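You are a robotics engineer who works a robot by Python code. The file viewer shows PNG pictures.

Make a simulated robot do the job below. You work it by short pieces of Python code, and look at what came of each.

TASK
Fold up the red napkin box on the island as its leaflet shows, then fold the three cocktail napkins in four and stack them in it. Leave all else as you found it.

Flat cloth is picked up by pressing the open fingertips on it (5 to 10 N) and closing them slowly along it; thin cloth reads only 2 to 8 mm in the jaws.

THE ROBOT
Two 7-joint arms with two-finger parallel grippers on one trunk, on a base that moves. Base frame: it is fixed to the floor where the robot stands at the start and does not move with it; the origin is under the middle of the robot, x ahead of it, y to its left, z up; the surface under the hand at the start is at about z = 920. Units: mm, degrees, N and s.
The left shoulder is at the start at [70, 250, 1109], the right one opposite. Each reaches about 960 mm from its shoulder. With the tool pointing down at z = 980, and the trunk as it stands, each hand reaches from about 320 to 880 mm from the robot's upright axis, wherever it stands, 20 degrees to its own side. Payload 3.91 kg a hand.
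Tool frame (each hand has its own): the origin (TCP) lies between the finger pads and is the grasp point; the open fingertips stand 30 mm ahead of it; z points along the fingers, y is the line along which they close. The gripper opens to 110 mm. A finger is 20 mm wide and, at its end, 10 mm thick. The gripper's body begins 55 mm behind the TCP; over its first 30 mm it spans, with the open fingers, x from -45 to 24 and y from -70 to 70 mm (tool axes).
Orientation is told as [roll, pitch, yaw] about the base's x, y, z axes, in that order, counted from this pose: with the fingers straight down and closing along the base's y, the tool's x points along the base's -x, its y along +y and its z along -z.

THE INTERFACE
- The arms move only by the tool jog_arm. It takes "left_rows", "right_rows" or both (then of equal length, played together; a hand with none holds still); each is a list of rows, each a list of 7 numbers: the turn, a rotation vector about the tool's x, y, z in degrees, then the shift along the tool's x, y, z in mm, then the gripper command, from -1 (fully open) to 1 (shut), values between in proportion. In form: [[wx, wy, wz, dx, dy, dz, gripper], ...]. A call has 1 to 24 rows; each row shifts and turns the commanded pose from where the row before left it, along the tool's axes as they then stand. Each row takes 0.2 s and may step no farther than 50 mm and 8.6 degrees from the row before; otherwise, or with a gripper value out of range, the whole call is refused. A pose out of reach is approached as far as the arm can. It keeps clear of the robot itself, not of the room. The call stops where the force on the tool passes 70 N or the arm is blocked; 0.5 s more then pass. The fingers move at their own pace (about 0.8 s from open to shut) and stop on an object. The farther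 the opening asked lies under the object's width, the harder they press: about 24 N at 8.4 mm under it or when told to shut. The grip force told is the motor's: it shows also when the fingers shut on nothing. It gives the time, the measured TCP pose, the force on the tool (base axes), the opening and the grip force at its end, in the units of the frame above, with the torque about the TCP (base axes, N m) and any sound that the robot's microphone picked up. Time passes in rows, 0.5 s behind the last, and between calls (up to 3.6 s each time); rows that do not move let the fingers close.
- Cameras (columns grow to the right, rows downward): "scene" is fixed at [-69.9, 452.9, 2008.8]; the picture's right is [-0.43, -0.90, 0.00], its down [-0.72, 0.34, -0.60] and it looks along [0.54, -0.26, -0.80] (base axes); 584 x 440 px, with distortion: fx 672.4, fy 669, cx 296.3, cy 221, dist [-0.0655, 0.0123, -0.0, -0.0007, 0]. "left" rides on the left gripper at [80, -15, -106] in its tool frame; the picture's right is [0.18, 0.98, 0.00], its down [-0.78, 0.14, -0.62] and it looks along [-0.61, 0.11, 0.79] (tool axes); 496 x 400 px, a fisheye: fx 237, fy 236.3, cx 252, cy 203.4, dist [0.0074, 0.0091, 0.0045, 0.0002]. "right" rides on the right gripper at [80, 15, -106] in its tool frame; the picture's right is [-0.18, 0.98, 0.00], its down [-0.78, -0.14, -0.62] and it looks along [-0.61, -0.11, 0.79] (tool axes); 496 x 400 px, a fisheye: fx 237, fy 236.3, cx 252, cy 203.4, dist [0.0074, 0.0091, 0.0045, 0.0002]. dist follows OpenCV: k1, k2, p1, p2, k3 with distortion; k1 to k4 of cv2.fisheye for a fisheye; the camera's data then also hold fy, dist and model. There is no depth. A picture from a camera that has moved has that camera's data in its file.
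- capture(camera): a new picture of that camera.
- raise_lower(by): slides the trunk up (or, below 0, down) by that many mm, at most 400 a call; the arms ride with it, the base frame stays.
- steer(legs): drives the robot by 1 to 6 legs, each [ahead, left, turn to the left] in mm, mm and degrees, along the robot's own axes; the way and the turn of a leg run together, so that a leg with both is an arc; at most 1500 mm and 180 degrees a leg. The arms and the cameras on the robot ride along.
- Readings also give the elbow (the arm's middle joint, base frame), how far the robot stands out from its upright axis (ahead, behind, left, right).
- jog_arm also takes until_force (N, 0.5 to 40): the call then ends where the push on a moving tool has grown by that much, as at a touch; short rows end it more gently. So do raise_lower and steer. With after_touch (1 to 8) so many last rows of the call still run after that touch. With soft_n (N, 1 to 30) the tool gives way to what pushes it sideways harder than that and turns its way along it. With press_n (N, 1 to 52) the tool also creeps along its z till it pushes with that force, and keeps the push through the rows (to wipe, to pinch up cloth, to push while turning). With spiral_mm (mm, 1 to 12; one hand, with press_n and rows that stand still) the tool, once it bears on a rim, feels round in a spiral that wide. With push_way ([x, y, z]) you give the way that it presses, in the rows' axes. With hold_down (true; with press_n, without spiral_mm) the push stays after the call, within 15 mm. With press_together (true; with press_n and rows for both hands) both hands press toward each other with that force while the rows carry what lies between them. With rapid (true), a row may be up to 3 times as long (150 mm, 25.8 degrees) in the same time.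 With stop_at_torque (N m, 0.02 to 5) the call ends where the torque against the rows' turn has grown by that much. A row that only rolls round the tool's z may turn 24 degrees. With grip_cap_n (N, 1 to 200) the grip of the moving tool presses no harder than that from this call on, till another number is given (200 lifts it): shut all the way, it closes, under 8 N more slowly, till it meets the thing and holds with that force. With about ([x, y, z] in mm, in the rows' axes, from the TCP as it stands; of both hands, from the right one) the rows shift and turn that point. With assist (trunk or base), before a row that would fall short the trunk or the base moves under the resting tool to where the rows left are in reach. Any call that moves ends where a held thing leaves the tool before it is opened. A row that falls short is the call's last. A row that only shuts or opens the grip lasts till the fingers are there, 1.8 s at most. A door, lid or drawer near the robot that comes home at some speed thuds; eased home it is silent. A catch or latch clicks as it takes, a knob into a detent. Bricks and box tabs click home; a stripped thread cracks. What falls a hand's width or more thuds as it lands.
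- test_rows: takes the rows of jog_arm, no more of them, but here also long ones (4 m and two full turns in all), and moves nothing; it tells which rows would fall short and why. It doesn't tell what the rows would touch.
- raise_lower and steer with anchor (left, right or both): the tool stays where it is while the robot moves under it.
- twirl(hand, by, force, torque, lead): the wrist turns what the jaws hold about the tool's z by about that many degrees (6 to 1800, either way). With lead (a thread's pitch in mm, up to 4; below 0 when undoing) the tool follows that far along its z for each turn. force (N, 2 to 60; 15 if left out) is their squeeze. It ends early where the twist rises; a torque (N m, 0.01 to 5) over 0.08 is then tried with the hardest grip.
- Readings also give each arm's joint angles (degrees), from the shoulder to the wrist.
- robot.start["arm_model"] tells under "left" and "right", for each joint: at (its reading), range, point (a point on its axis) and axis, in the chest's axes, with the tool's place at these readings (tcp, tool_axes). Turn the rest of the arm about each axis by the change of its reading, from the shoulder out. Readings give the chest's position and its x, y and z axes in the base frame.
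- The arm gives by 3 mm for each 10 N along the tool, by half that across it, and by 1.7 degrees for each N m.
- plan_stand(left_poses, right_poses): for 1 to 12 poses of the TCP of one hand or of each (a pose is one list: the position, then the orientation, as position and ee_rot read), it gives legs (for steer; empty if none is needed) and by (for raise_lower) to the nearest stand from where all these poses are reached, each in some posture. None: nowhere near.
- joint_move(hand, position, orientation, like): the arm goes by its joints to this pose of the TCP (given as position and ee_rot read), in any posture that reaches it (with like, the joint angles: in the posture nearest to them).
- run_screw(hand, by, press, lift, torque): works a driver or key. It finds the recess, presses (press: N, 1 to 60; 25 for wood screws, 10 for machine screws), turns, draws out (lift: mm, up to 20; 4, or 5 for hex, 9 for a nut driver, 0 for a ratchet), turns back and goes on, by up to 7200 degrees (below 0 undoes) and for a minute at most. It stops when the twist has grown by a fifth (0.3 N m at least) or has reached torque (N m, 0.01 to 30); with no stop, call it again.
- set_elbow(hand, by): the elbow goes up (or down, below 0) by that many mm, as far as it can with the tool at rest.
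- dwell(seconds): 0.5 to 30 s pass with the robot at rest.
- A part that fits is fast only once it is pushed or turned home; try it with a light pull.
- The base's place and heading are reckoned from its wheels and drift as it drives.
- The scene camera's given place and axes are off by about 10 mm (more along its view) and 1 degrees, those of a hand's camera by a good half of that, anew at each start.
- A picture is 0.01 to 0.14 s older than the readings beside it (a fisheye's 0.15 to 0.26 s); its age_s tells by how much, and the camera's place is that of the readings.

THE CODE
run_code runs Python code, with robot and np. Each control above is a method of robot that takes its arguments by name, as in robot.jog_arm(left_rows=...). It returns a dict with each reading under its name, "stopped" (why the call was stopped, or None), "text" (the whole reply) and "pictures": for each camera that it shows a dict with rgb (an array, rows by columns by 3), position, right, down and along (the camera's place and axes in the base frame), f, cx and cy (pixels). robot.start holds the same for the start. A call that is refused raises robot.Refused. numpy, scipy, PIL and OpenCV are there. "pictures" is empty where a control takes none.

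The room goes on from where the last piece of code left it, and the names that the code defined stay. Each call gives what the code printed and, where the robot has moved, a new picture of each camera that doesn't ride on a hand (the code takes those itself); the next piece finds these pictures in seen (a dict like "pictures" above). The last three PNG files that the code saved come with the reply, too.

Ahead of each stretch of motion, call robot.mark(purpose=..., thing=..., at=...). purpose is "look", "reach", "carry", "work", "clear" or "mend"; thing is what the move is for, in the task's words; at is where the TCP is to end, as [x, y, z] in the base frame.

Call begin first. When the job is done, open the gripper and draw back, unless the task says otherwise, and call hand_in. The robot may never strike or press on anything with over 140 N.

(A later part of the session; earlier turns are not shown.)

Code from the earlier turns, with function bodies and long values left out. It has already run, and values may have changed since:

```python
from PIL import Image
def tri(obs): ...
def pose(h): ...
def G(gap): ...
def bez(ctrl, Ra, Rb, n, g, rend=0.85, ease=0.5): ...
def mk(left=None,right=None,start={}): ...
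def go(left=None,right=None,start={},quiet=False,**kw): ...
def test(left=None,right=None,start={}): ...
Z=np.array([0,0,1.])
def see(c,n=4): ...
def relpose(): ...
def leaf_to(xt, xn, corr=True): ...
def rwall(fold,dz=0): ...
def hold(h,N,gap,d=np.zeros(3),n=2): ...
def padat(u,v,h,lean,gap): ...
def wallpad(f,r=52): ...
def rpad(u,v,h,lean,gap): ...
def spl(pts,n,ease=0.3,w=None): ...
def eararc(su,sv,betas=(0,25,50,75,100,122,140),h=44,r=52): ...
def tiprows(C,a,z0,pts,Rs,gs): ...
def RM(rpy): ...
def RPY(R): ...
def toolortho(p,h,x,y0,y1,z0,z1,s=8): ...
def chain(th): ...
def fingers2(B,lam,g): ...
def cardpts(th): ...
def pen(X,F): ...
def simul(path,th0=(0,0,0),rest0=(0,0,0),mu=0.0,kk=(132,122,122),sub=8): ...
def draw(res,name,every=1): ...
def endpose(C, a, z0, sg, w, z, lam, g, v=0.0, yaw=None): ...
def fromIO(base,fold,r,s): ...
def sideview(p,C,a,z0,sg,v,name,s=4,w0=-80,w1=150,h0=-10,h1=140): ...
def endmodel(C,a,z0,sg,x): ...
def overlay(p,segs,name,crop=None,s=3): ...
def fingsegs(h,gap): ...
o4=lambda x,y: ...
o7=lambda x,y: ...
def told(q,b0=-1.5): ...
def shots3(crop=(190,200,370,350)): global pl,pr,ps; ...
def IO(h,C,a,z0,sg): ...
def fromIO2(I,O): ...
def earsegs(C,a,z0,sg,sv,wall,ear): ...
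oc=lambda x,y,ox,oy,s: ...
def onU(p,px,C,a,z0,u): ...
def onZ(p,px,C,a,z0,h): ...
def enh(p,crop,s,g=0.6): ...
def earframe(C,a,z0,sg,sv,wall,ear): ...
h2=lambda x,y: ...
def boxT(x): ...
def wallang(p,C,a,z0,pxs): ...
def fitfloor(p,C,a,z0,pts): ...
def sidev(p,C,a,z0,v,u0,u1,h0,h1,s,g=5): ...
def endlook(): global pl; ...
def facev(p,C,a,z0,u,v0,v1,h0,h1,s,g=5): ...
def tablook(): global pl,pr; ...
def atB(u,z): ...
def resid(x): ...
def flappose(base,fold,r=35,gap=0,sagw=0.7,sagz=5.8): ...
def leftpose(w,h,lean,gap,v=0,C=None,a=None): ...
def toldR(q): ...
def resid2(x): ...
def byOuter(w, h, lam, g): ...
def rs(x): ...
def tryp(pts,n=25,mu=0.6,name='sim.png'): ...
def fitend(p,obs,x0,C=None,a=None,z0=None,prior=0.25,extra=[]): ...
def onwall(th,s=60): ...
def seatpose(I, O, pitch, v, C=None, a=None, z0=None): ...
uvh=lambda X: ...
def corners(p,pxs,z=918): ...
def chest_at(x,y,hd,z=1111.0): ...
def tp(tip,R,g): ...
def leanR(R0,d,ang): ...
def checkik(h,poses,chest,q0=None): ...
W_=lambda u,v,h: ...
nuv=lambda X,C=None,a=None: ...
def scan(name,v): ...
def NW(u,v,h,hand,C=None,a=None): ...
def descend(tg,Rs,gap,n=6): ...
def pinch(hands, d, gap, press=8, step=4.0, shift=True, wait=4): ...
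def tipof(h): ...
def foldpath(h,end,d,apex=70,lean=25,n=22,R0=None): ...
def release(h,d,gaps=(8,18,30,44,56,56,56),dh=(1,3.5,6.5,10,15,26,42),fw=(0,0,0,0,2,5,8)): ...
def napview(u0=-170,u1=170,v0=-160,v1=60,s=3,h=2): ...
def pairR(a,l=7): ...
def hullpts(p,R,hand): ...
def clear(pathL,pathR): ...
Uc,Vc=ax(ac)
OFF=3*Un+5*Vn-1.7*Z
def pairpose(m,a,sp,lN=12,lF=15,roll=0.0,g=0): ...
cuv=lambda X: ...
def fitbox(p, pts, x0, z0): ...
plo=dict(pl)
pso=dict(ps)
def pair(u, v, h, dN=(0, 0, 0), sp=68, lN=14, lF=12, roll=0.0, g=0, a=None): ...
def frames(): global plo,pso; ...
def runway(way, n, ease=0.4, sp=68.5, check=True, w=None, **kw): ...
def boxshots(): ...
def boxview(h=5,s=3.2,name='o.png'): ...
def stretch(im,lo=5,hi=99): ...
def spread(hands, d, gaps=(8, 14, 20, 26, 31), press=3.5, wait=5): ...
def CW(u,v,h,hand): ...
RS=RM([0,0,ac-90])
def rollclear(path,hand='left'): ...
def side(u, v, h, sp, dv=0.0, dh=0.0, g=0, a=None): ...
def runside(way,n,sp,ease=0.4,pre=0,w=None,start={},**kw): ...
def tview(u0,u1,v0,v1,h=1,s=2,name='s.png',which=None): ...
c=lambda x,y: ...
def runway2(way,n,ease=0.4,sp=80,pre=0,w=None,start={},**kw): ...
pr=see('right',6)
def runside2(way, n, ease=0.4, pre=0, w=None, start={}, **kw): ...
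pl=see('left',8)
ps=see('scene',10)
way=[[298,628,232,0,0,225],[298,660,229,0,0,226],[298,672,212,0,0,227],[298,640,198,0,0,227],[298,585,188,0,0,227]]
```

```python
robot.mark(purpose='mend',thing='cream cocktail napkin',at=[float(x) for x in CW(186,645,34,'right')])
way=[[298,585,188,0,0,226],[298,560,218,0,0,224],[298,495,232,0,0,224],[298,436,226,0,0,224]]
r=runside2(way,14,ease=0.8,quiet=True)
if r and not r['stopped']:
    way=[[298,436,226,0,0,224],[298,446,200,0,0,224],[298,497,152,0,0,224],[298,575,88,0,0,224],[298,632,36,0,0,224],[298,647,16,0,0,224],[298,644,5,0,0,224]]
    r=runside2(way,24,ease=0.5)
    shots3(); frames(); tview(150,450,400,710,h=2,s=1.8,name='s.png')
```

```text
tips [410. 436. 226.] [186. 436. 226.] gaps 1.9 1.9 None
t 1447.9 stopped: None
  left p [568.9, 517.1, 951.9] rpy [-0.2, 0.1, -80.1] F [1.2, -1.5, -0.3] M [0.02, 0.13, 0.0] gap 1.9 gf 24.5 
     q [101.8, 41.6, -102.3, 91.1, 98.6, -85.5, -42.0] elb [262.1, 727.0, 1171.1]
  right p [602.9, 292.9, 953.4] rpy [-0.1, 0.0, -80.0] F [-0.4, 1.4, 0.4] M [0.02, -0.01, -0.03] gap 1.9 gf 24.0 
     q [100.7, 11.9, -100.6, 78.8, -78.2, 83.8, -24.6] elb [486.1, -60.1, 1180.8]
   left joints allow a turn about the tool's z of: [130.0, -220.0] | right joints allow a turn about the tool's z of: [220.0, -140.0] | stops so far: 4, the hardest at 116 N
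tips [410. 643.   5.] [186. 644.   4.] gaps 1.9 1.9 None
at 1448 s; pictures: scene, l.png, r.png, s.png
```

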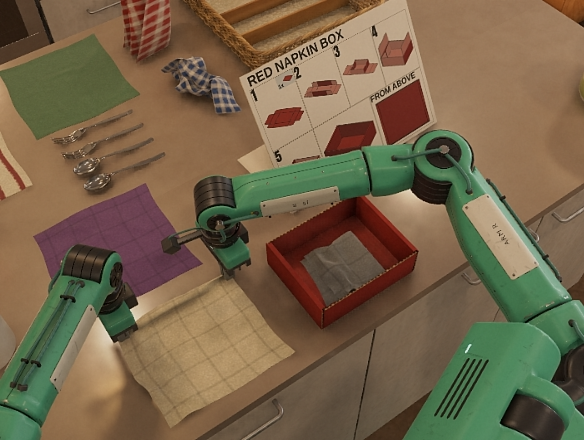

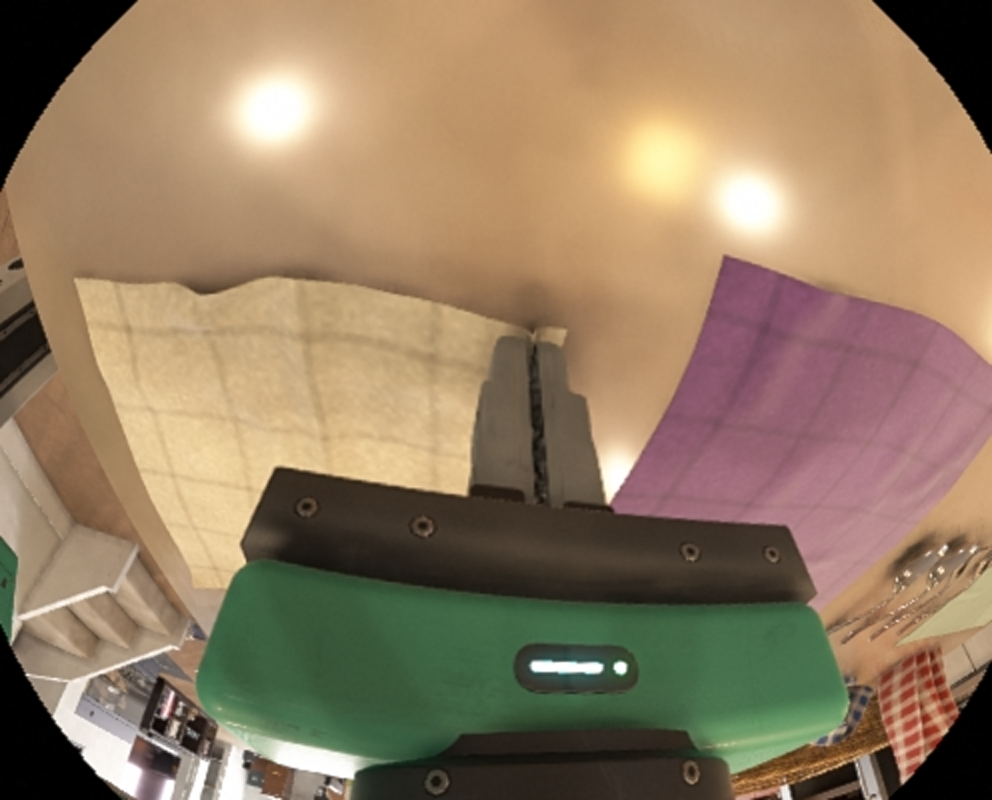

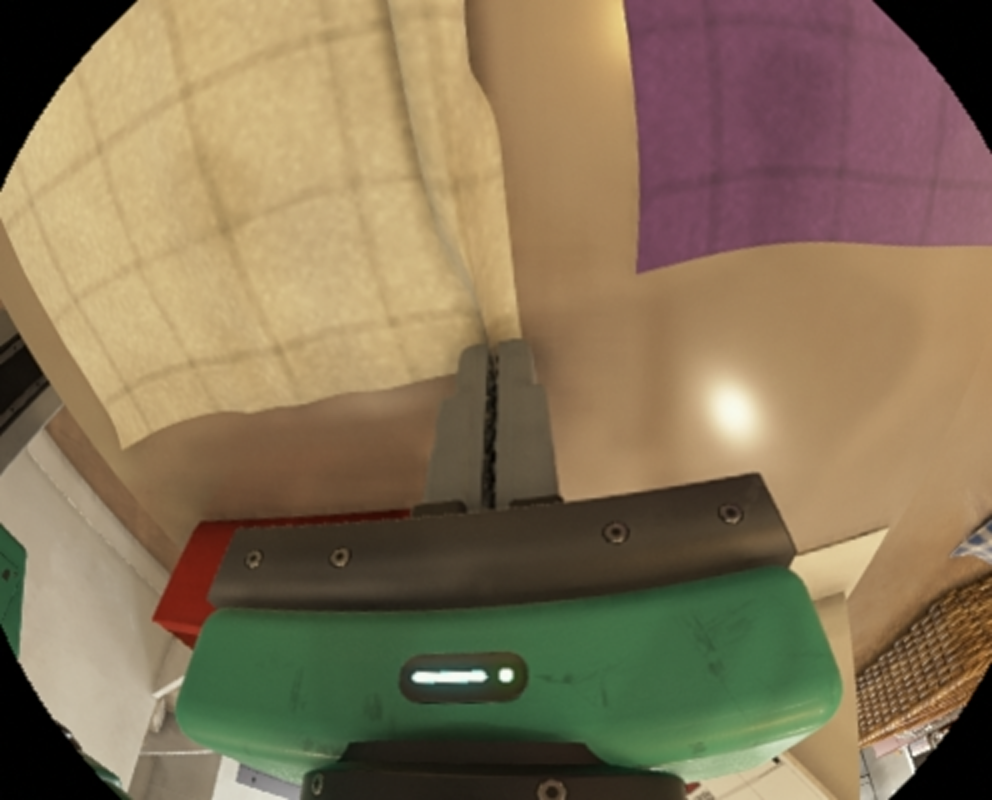

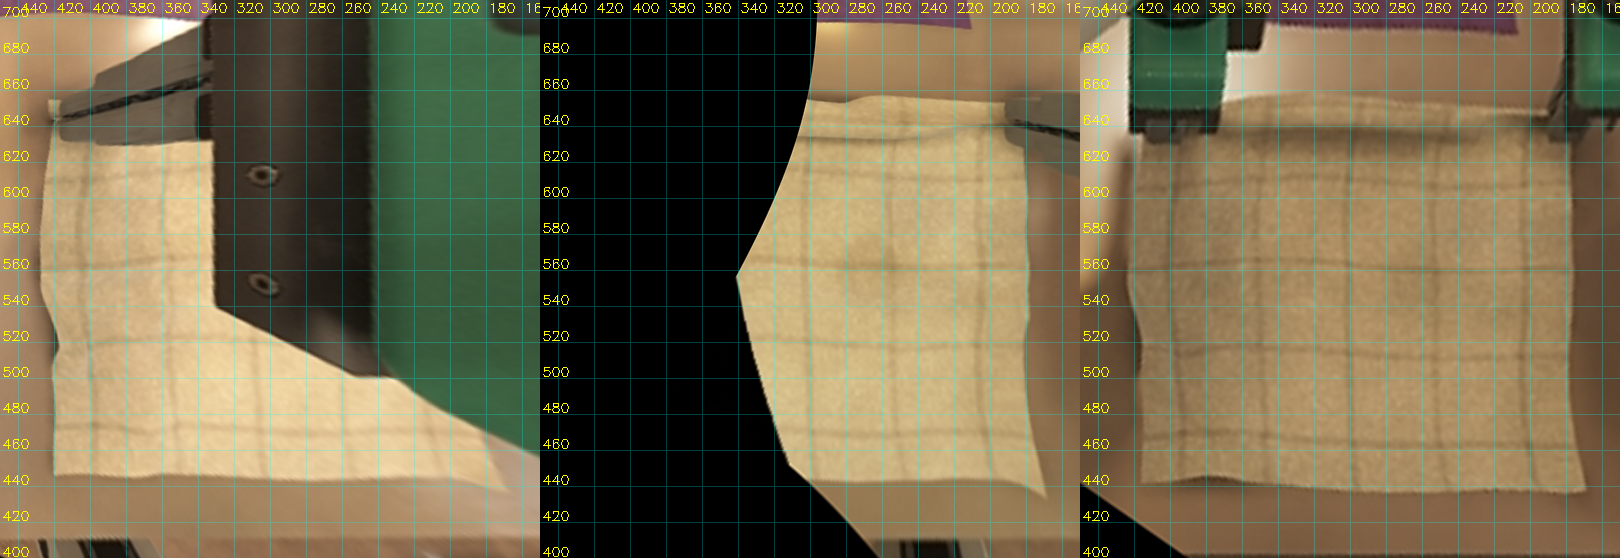

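```python
r=spread(['left','right'],Vc,gaps=(8,13,18,23,28,31),press=5,wait=4)
pL0,_=pose('left'); pR0,_=pose('right')
tL=tp(CW(411,471,26,'left'),RS,30); tR=tp(CW(184,466,26,'right'),RS,30)
pathL=bez([pL0,pL0+Z*60,tL[0]+Z*30+Vc*40,tL[0]],RS,RS,11,G(30),ease=0.7); pathR=bez([pR0,pR0+Z*60,tR[0]+Z*30+Vc*40,tR[0]],RS,RS,11,G(30),ease=0.7)
t=test(pathL,pathR)['text']
if 'every row is in reach' in t:
    robot.mark(purpose='reach',thing='cream cocktail napkin',at=[float(x) for x in tR[0]-Z*24])
    go(pathL,pathR,quiet=True); shots3(); frames(); tview(150,450,400,710,h=2,s=1.8,name='s.png')
    print(np.round(cuv(tipof('left')-OFF)),np.round(cuv(tipof('right'))))
```

```text
t 1450.3 stopped: None
  left p [582.8, 519.4, 948.2] rpy [-0.2, -0.1, -80.0] F [-0.9, -0.5, 6.2] M [0.03, 0.16, 0.01] gap 30.7 gf 0.1 
     q [100.7, 40.2, -101.9, 87.7, 98.4, -85.5, -43.8] elb [270.1, 721.0, 1166.8]
  right p [616.9, 295.0, 950.3] rpy [-0.2, 0.0, -80.0] F [-0.9, 0.0, 4.8] M [0.02, 0.1, -0.03] gap 30.7 gf 0.0 
     q [99.9, 10.9, -100.6, 75.3, -78.3, 84.1, -27.1] elb [486.8, -52.7, 1175.8]
   left joints allow a turn about the tool's z of: [120.0, -220.0] | right joints allow a turn about the tool's z of: [220.0, -140.0] | stops so far: 4, the hardest at 116 N
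every row is in reach
[412. 471.  23.] [184. 466.  23.]
at 1453 s; pictures: scene, l.png, r.png, s.png
```

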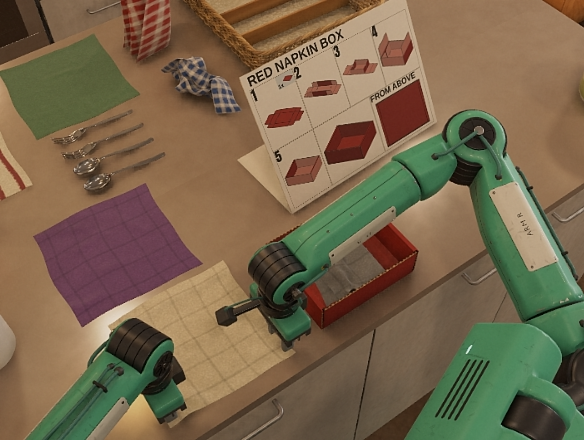

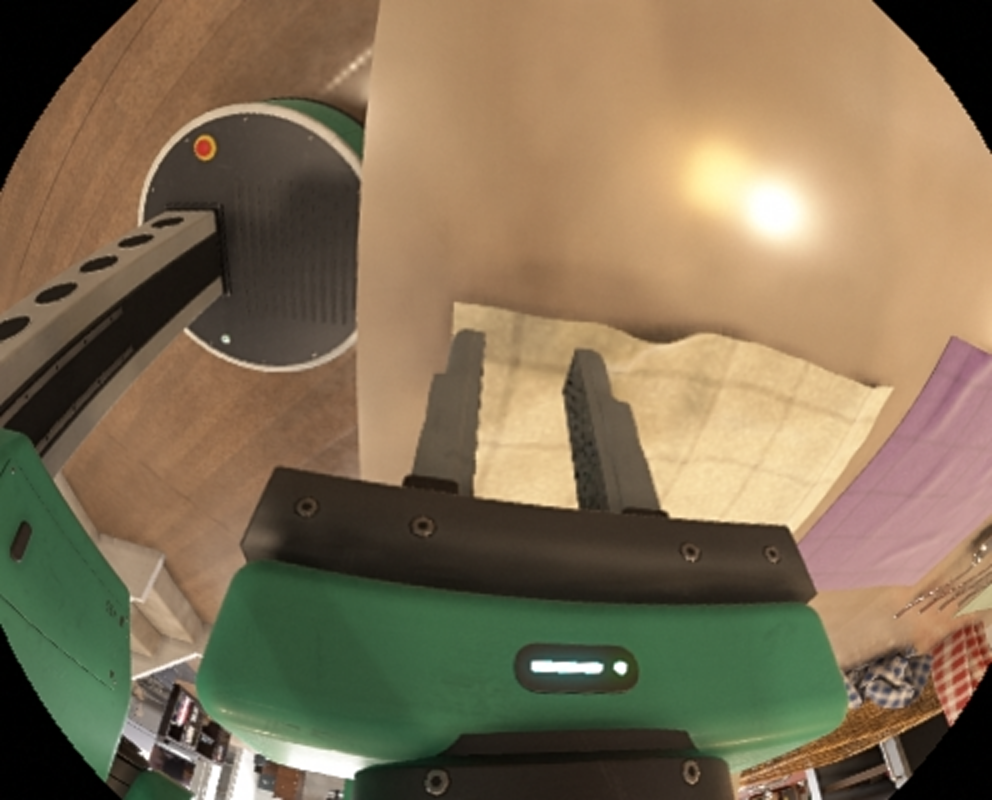

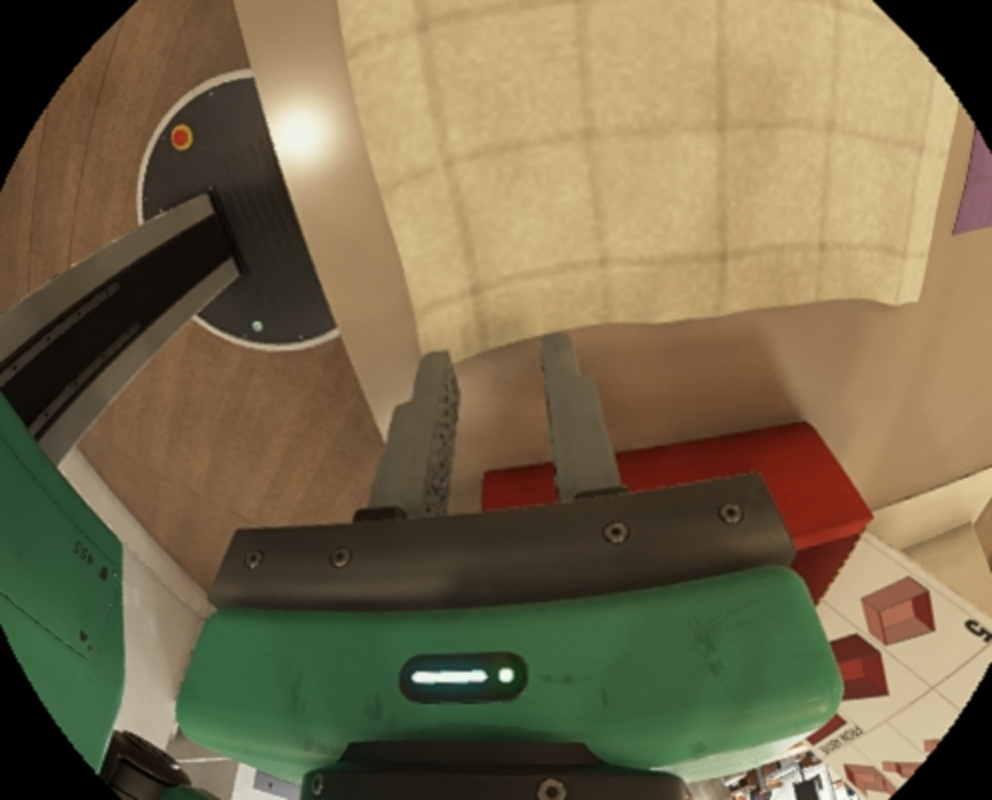

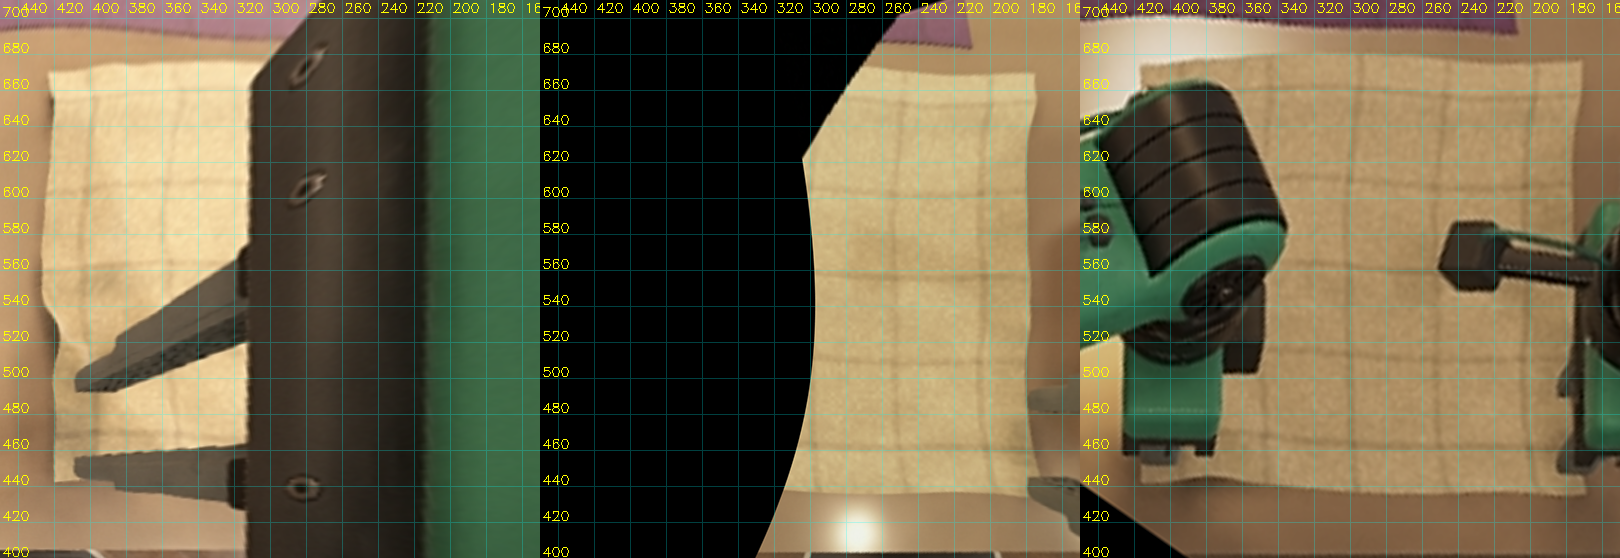

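```python
descend({'left':CW(410.5,467.5,4,'left'),'right':CW(185,460.5,4,'right')},{'left':RS,'right':RS},30,n=3)
r=pinch(['left','right'],Vc,30,press=10)
a=cuv(tipof('left')-OFF); b=cuv(tipof('right')); print(np.round(a,1),np.round(b,1))
if min(r['left_finger_gap'],r['right_finger_gap'])>1.2:
    m=(a+b)/2; sp_=a[0]-b[0]
    way=[[m[0],m[1],2,a[1]-b[1],0,sp_],[m[0],m[1]+6,70,4,0,sp_],[m[0],m[1]+8,165,1,0,sp_],[m[0],482,236,0,0,sp_]]
    robot.mark(purpose='work',thing='cream cocktail napkin',at=[float(x) for x in CW(b[0],482,266,'right')])
    r=runside2(way,18,ease=0.7,pre=1)
shots3(); frames(); Image.fromarray(enh(ps,(120,220,330,400),6,1.0)).save('s.png')
```

```text
t 1457.1 stopped: None
  left p [407.9, 489.6, 949.2] rpy [-0.1, -0.2, -80.1] F [-1.8, -0.4, 9.9] M [0.0, 0.17, 0.01] gap 1.9 gf 24.0 
     q [103.7, 55.7, -101.5, 122.3, 96.4, -85.7, -24.6] elb [181.0, 782.2, 1165.0]
  right p [434.4, 263.3, 950.1] rpy [-0.3, 0.2, -80.5] F [-2.2, 0.3, 9.4] M [-0.01, 0.05, -0.03] gap 1.9 gf 24.1 
     q [103.9, 17.6, -100.2, 110.2, -79.3, 79.8, 1.0] elb [481.1, -101.1, 1201.9]
   left joints allow a turn about the tool's z of: [140.0, -200.0] | right joints allow a turn about the tool's z of: [210.0, -170.0] | stops so far: 4, the hardest at 116 N
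[410.1 480.2   1.9] [185.6 472.7   1.1]
t 1461.3 stopped: None
  left p [410.7, 489.2, 1180.1] rpy [0.1, 0.0, -80.2] F [0.6, -0.3, -0.5] M [0.03, 0.08, 0.01] gap 1.9 gf 24.8 
     q [122.4, 50.2, -89.6, 108.6, 118.3, -106.6, -27.6] elb [179.0, 756.2, 1257.2]
  right p [444.8, 265.9, 1181.2] rpy [0.2, -0.3, -80.0] F [0.3, 0.0, -0.2] M [0.0, 0.04, -0.03] gap 1.9 gf 24.1 
     q [120.0, 16.5, -86.1, 95.8, -60.2, 98.9, -7.4] elb [439.1, -100.0, 1307.1]
   left joints allow a turn about the tool's z of: [140.0, -220.0] | right joints allow a turn about the tool's z of: [220.0, -170.0] | stops so far: 4, the hardest at 116 N
tips [409. 483. 233.] [186. 484. 232.] gaps 1.9 1.9 None
at 1462 s; pictures: scene, l.png, r.png, s.png
```

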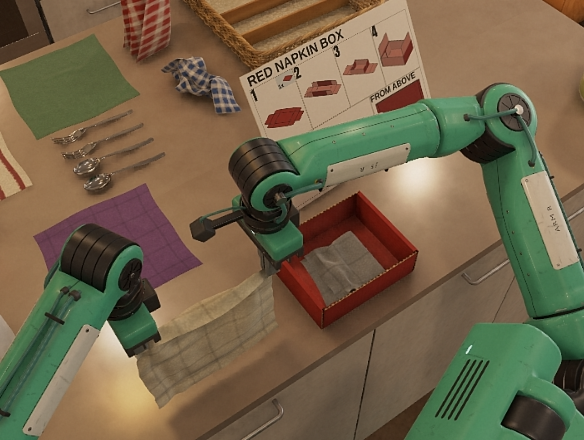

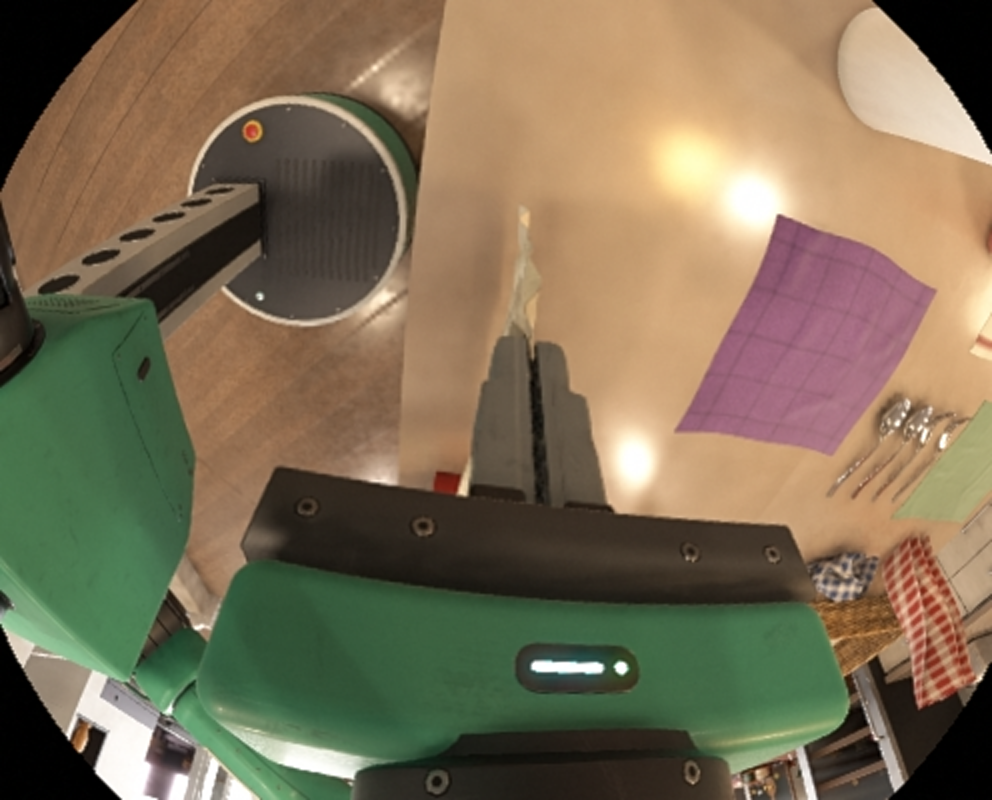

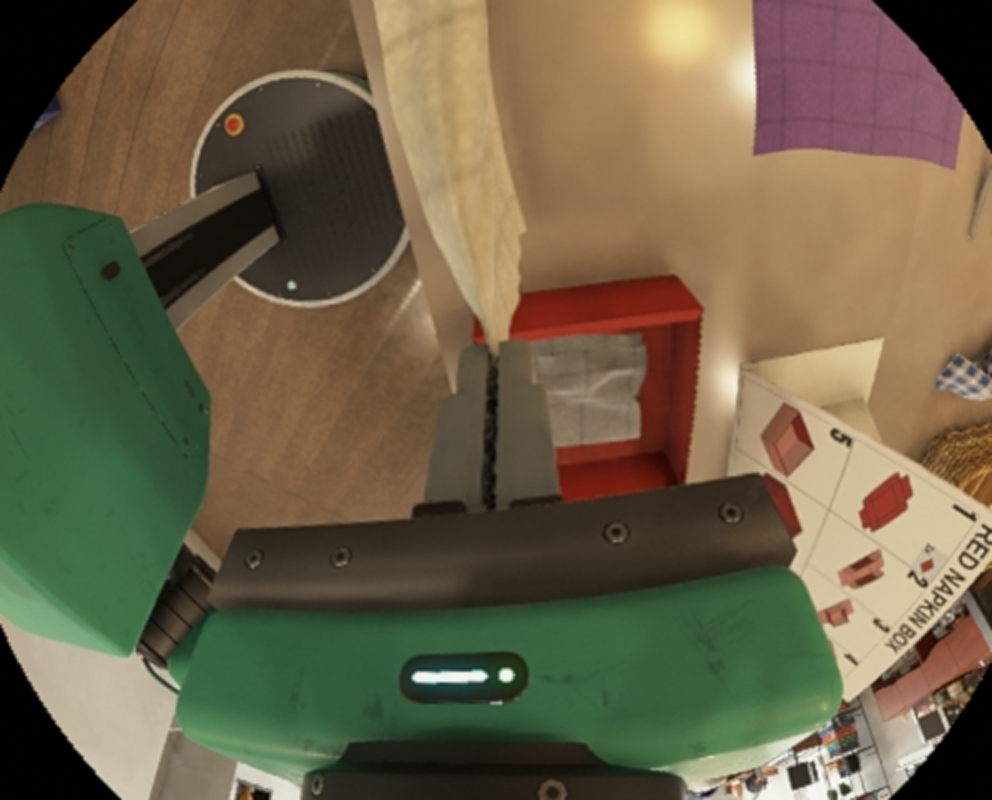

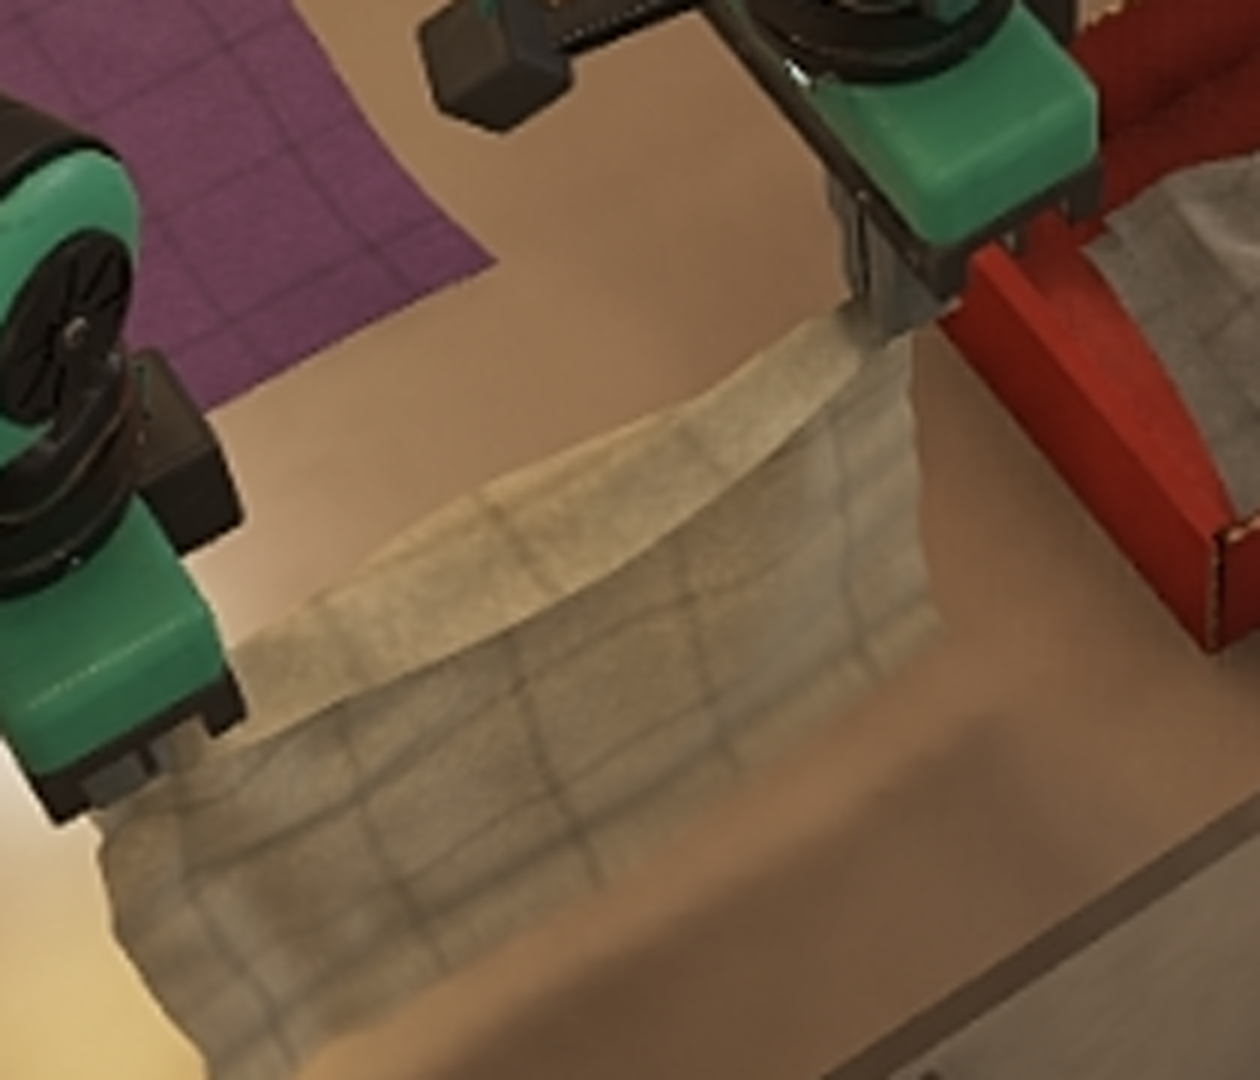

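```python
way=[[298,483,232,0,0,224.5],[298,493,204,0,0,225],[298,523,168,0,0,225.5],[298,572,124,0,0,226],[298,607,92,0,0,226]]
robot.mark(purpose='work',thing='cream cocktail napkin',at=[float(x) for x in CW(185,607,122,'right')])
r=runside2(way,16,ease=0.5)
shots3(); frames(); tview(150,450,440,660,h=2,s=1.8,name='s.png')
```

```text
t 1465.7 stopped: None
  left p [531.9, 513.1, 1037.8] rpy [0.0, 0.2, -80.2] F [0.7, -0.4, -0.4] M [0.03, 0.1, 0.01] gap 1.9 gf 23.7 
     q [107.8, 44.8, -96.9, 96.6, 102.8, -94.2, -38.8] elb [238.0, 739.8, 1199.9]
  right p [566.3, 285.5, 1039.9] rpy [-0.4, 0.0, -80.4] F [0.3, -0.1, 0.0] M [0.03, 0.03, -0.02] gap 1.9 gf 24.1 
     q [106.8, 14.0, -95.2, 84.1, -73.5, 90.7, -20.0] elb [476.0, -77.0, 1223.1]
   left joints allow a turn about the tool's z of: [130.0, -220.0] | right joints allow a turn about the tool's z of: [220.0, -150.0] | stops so far: 4, the hardest at 116 N
tips [412. 606.  91.] [185. 606.  91.] gaps 1.9 1.9 None
at 1466 s; pictures: scene, l.png, r.png, s.png
```

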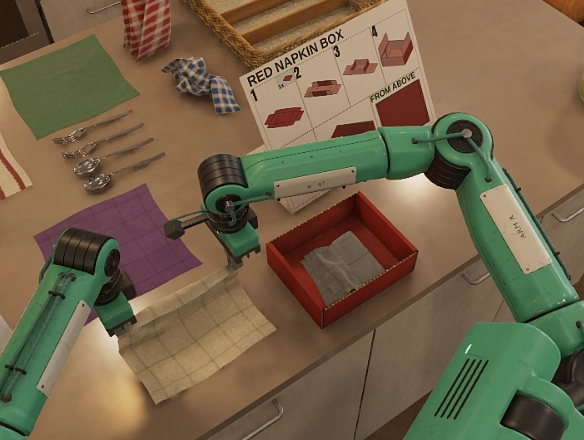

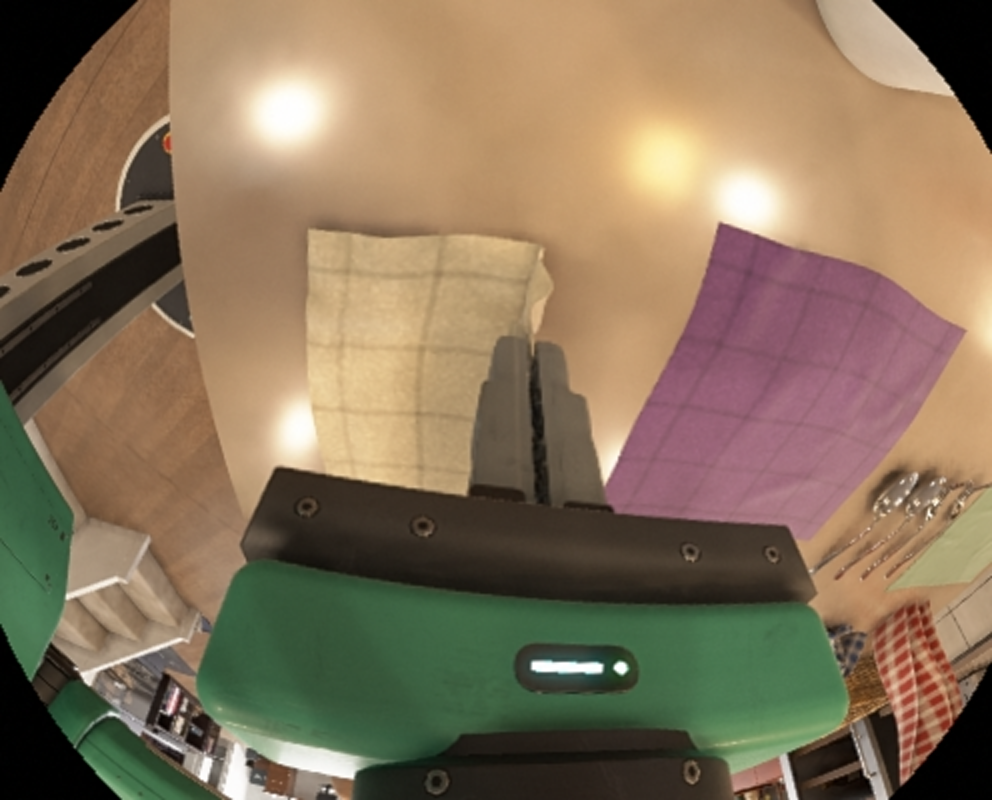

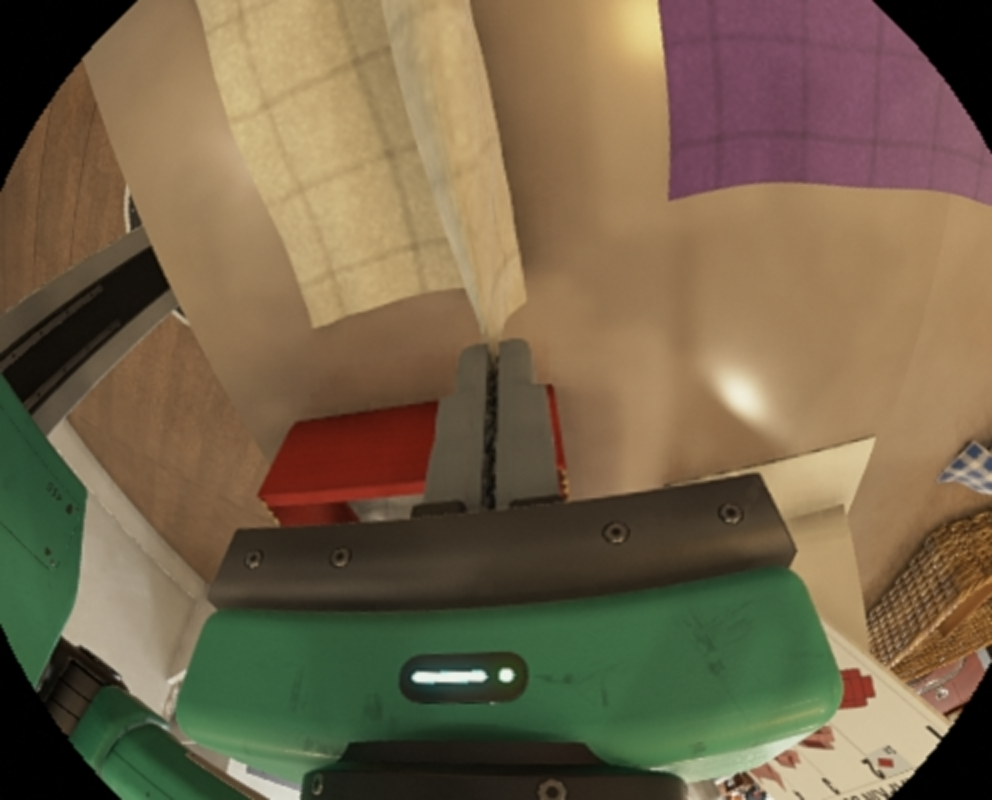

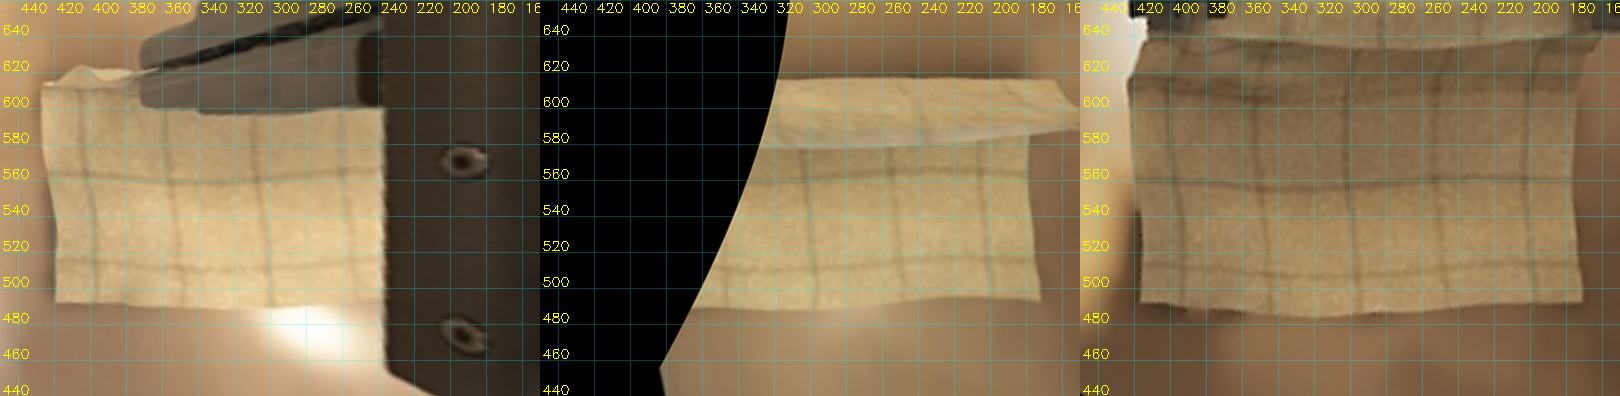

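```python
way=[[298.5,606,91,0,0,226],[296,588,81,0,0,226],[290,558,58,0,0,226],[285.5,534,29,0,0,226],[284,525,14,0,0,226],[284,527,5,0,0,226]]
robot.mark(purpose='work',thing='cream cocktail napkin',at=[float(x) for x in CW(171,527,35,'right')])
r=runside2(way,14,ease=0.5)
shots3(); frames(); tview(140,450,440,660,h=2,s=1.8,name='s.png')
```

```text
t 1469.0 stopped: None
  left p [456.2, 484.8, 952.8] rpy [0.0, 0.2, -80.2] F [1.0, -0.4, -0.1] M [0.04, 0.14, 0.0] gap 1.9 gf 23.6 
     q [102.8, 50.5, -100.5, 114.3, 96.9, -86.3, -27.4] elb [211.9, 764.2, 1168.1]
  right p [489.7, 258.3, 953.6] rpy [0.2, 0.1, -79.9] F [0.5, 0.1, 0.4] M [0.0, 0.06, -0.02] gap 1.9 gf 24.1 
     q [102.8, 19.2, -99.6, 103.4, -79.8, 81.9, -7.5] elb [480.9, -111.0, 1193.0]
   left joints allow a turn about the tool's z of: [140.0, -200.0] | right joints allow a turn about the tool's z of: [210.0, -160.0] | stops so far: 4, the hardest at 116 N
tips [397. 527.   6.] [171. 527.   5.] gaps 1.9 1.9 None
at 1469 s; pictures: scene, l.png, r.png, s.png
```

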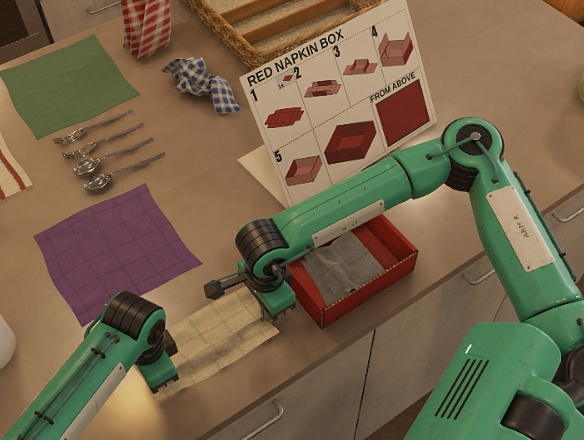

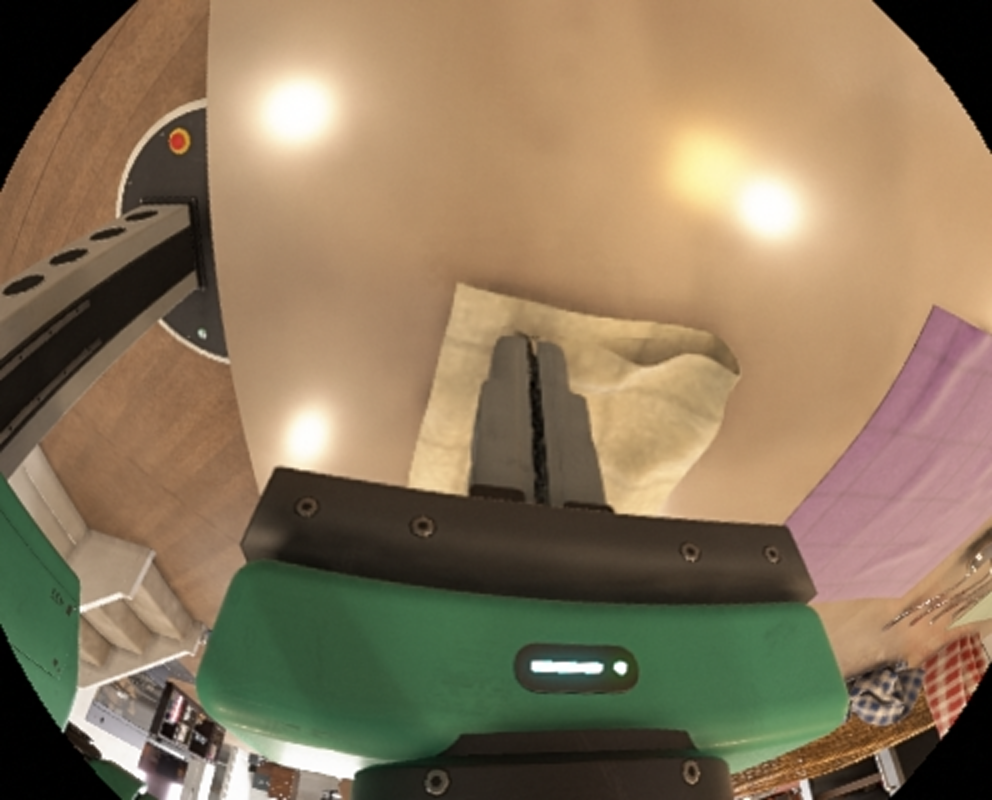

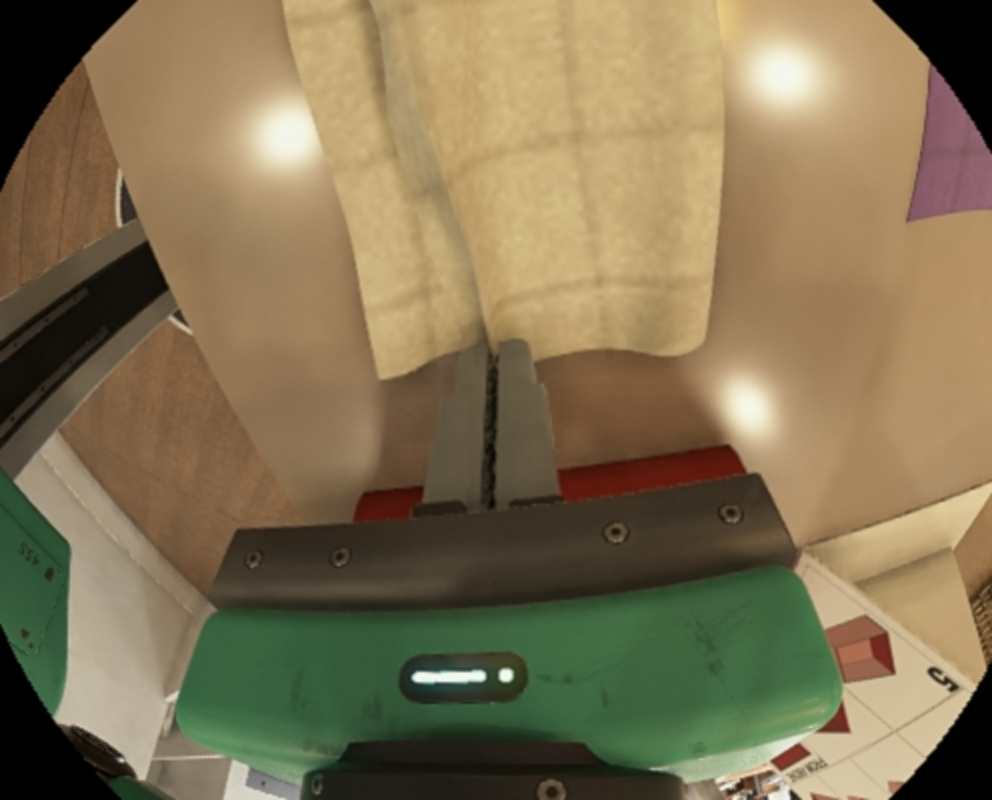

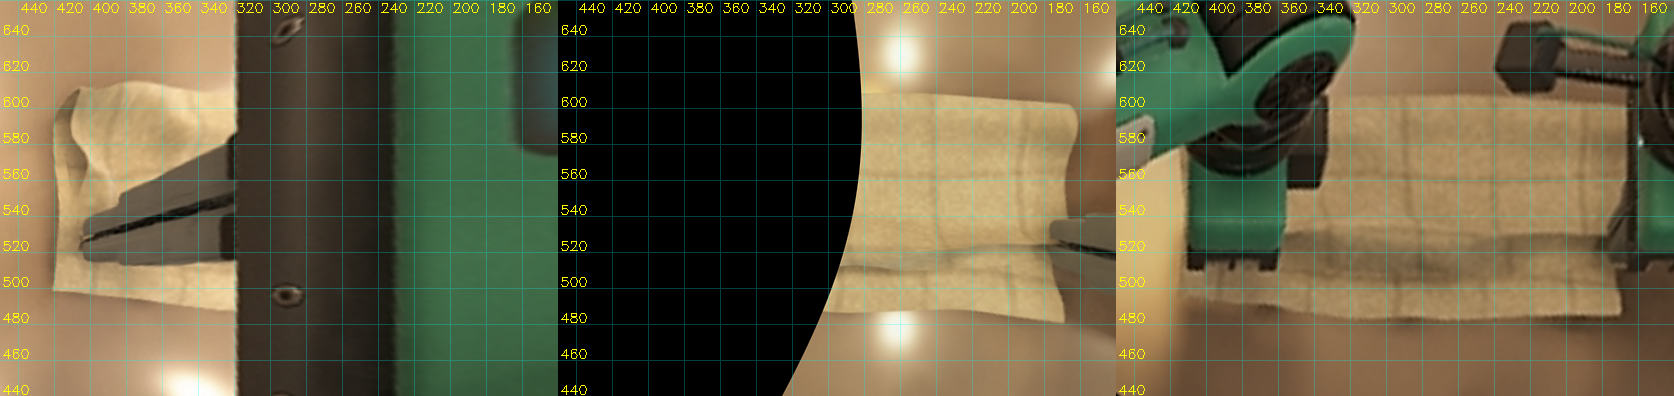

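```python
pl=see('left',8);pr=see('right',8);frames()
Image.fromarray(enh(pl,(215,130,325,215),10,1.2)).save('l.png'); Image.fromarray(enh(pr,(170,90,290,205),9,1.2)).save('r.png')
```

```text
at 1469 s; pictures: l.png, r.png
```

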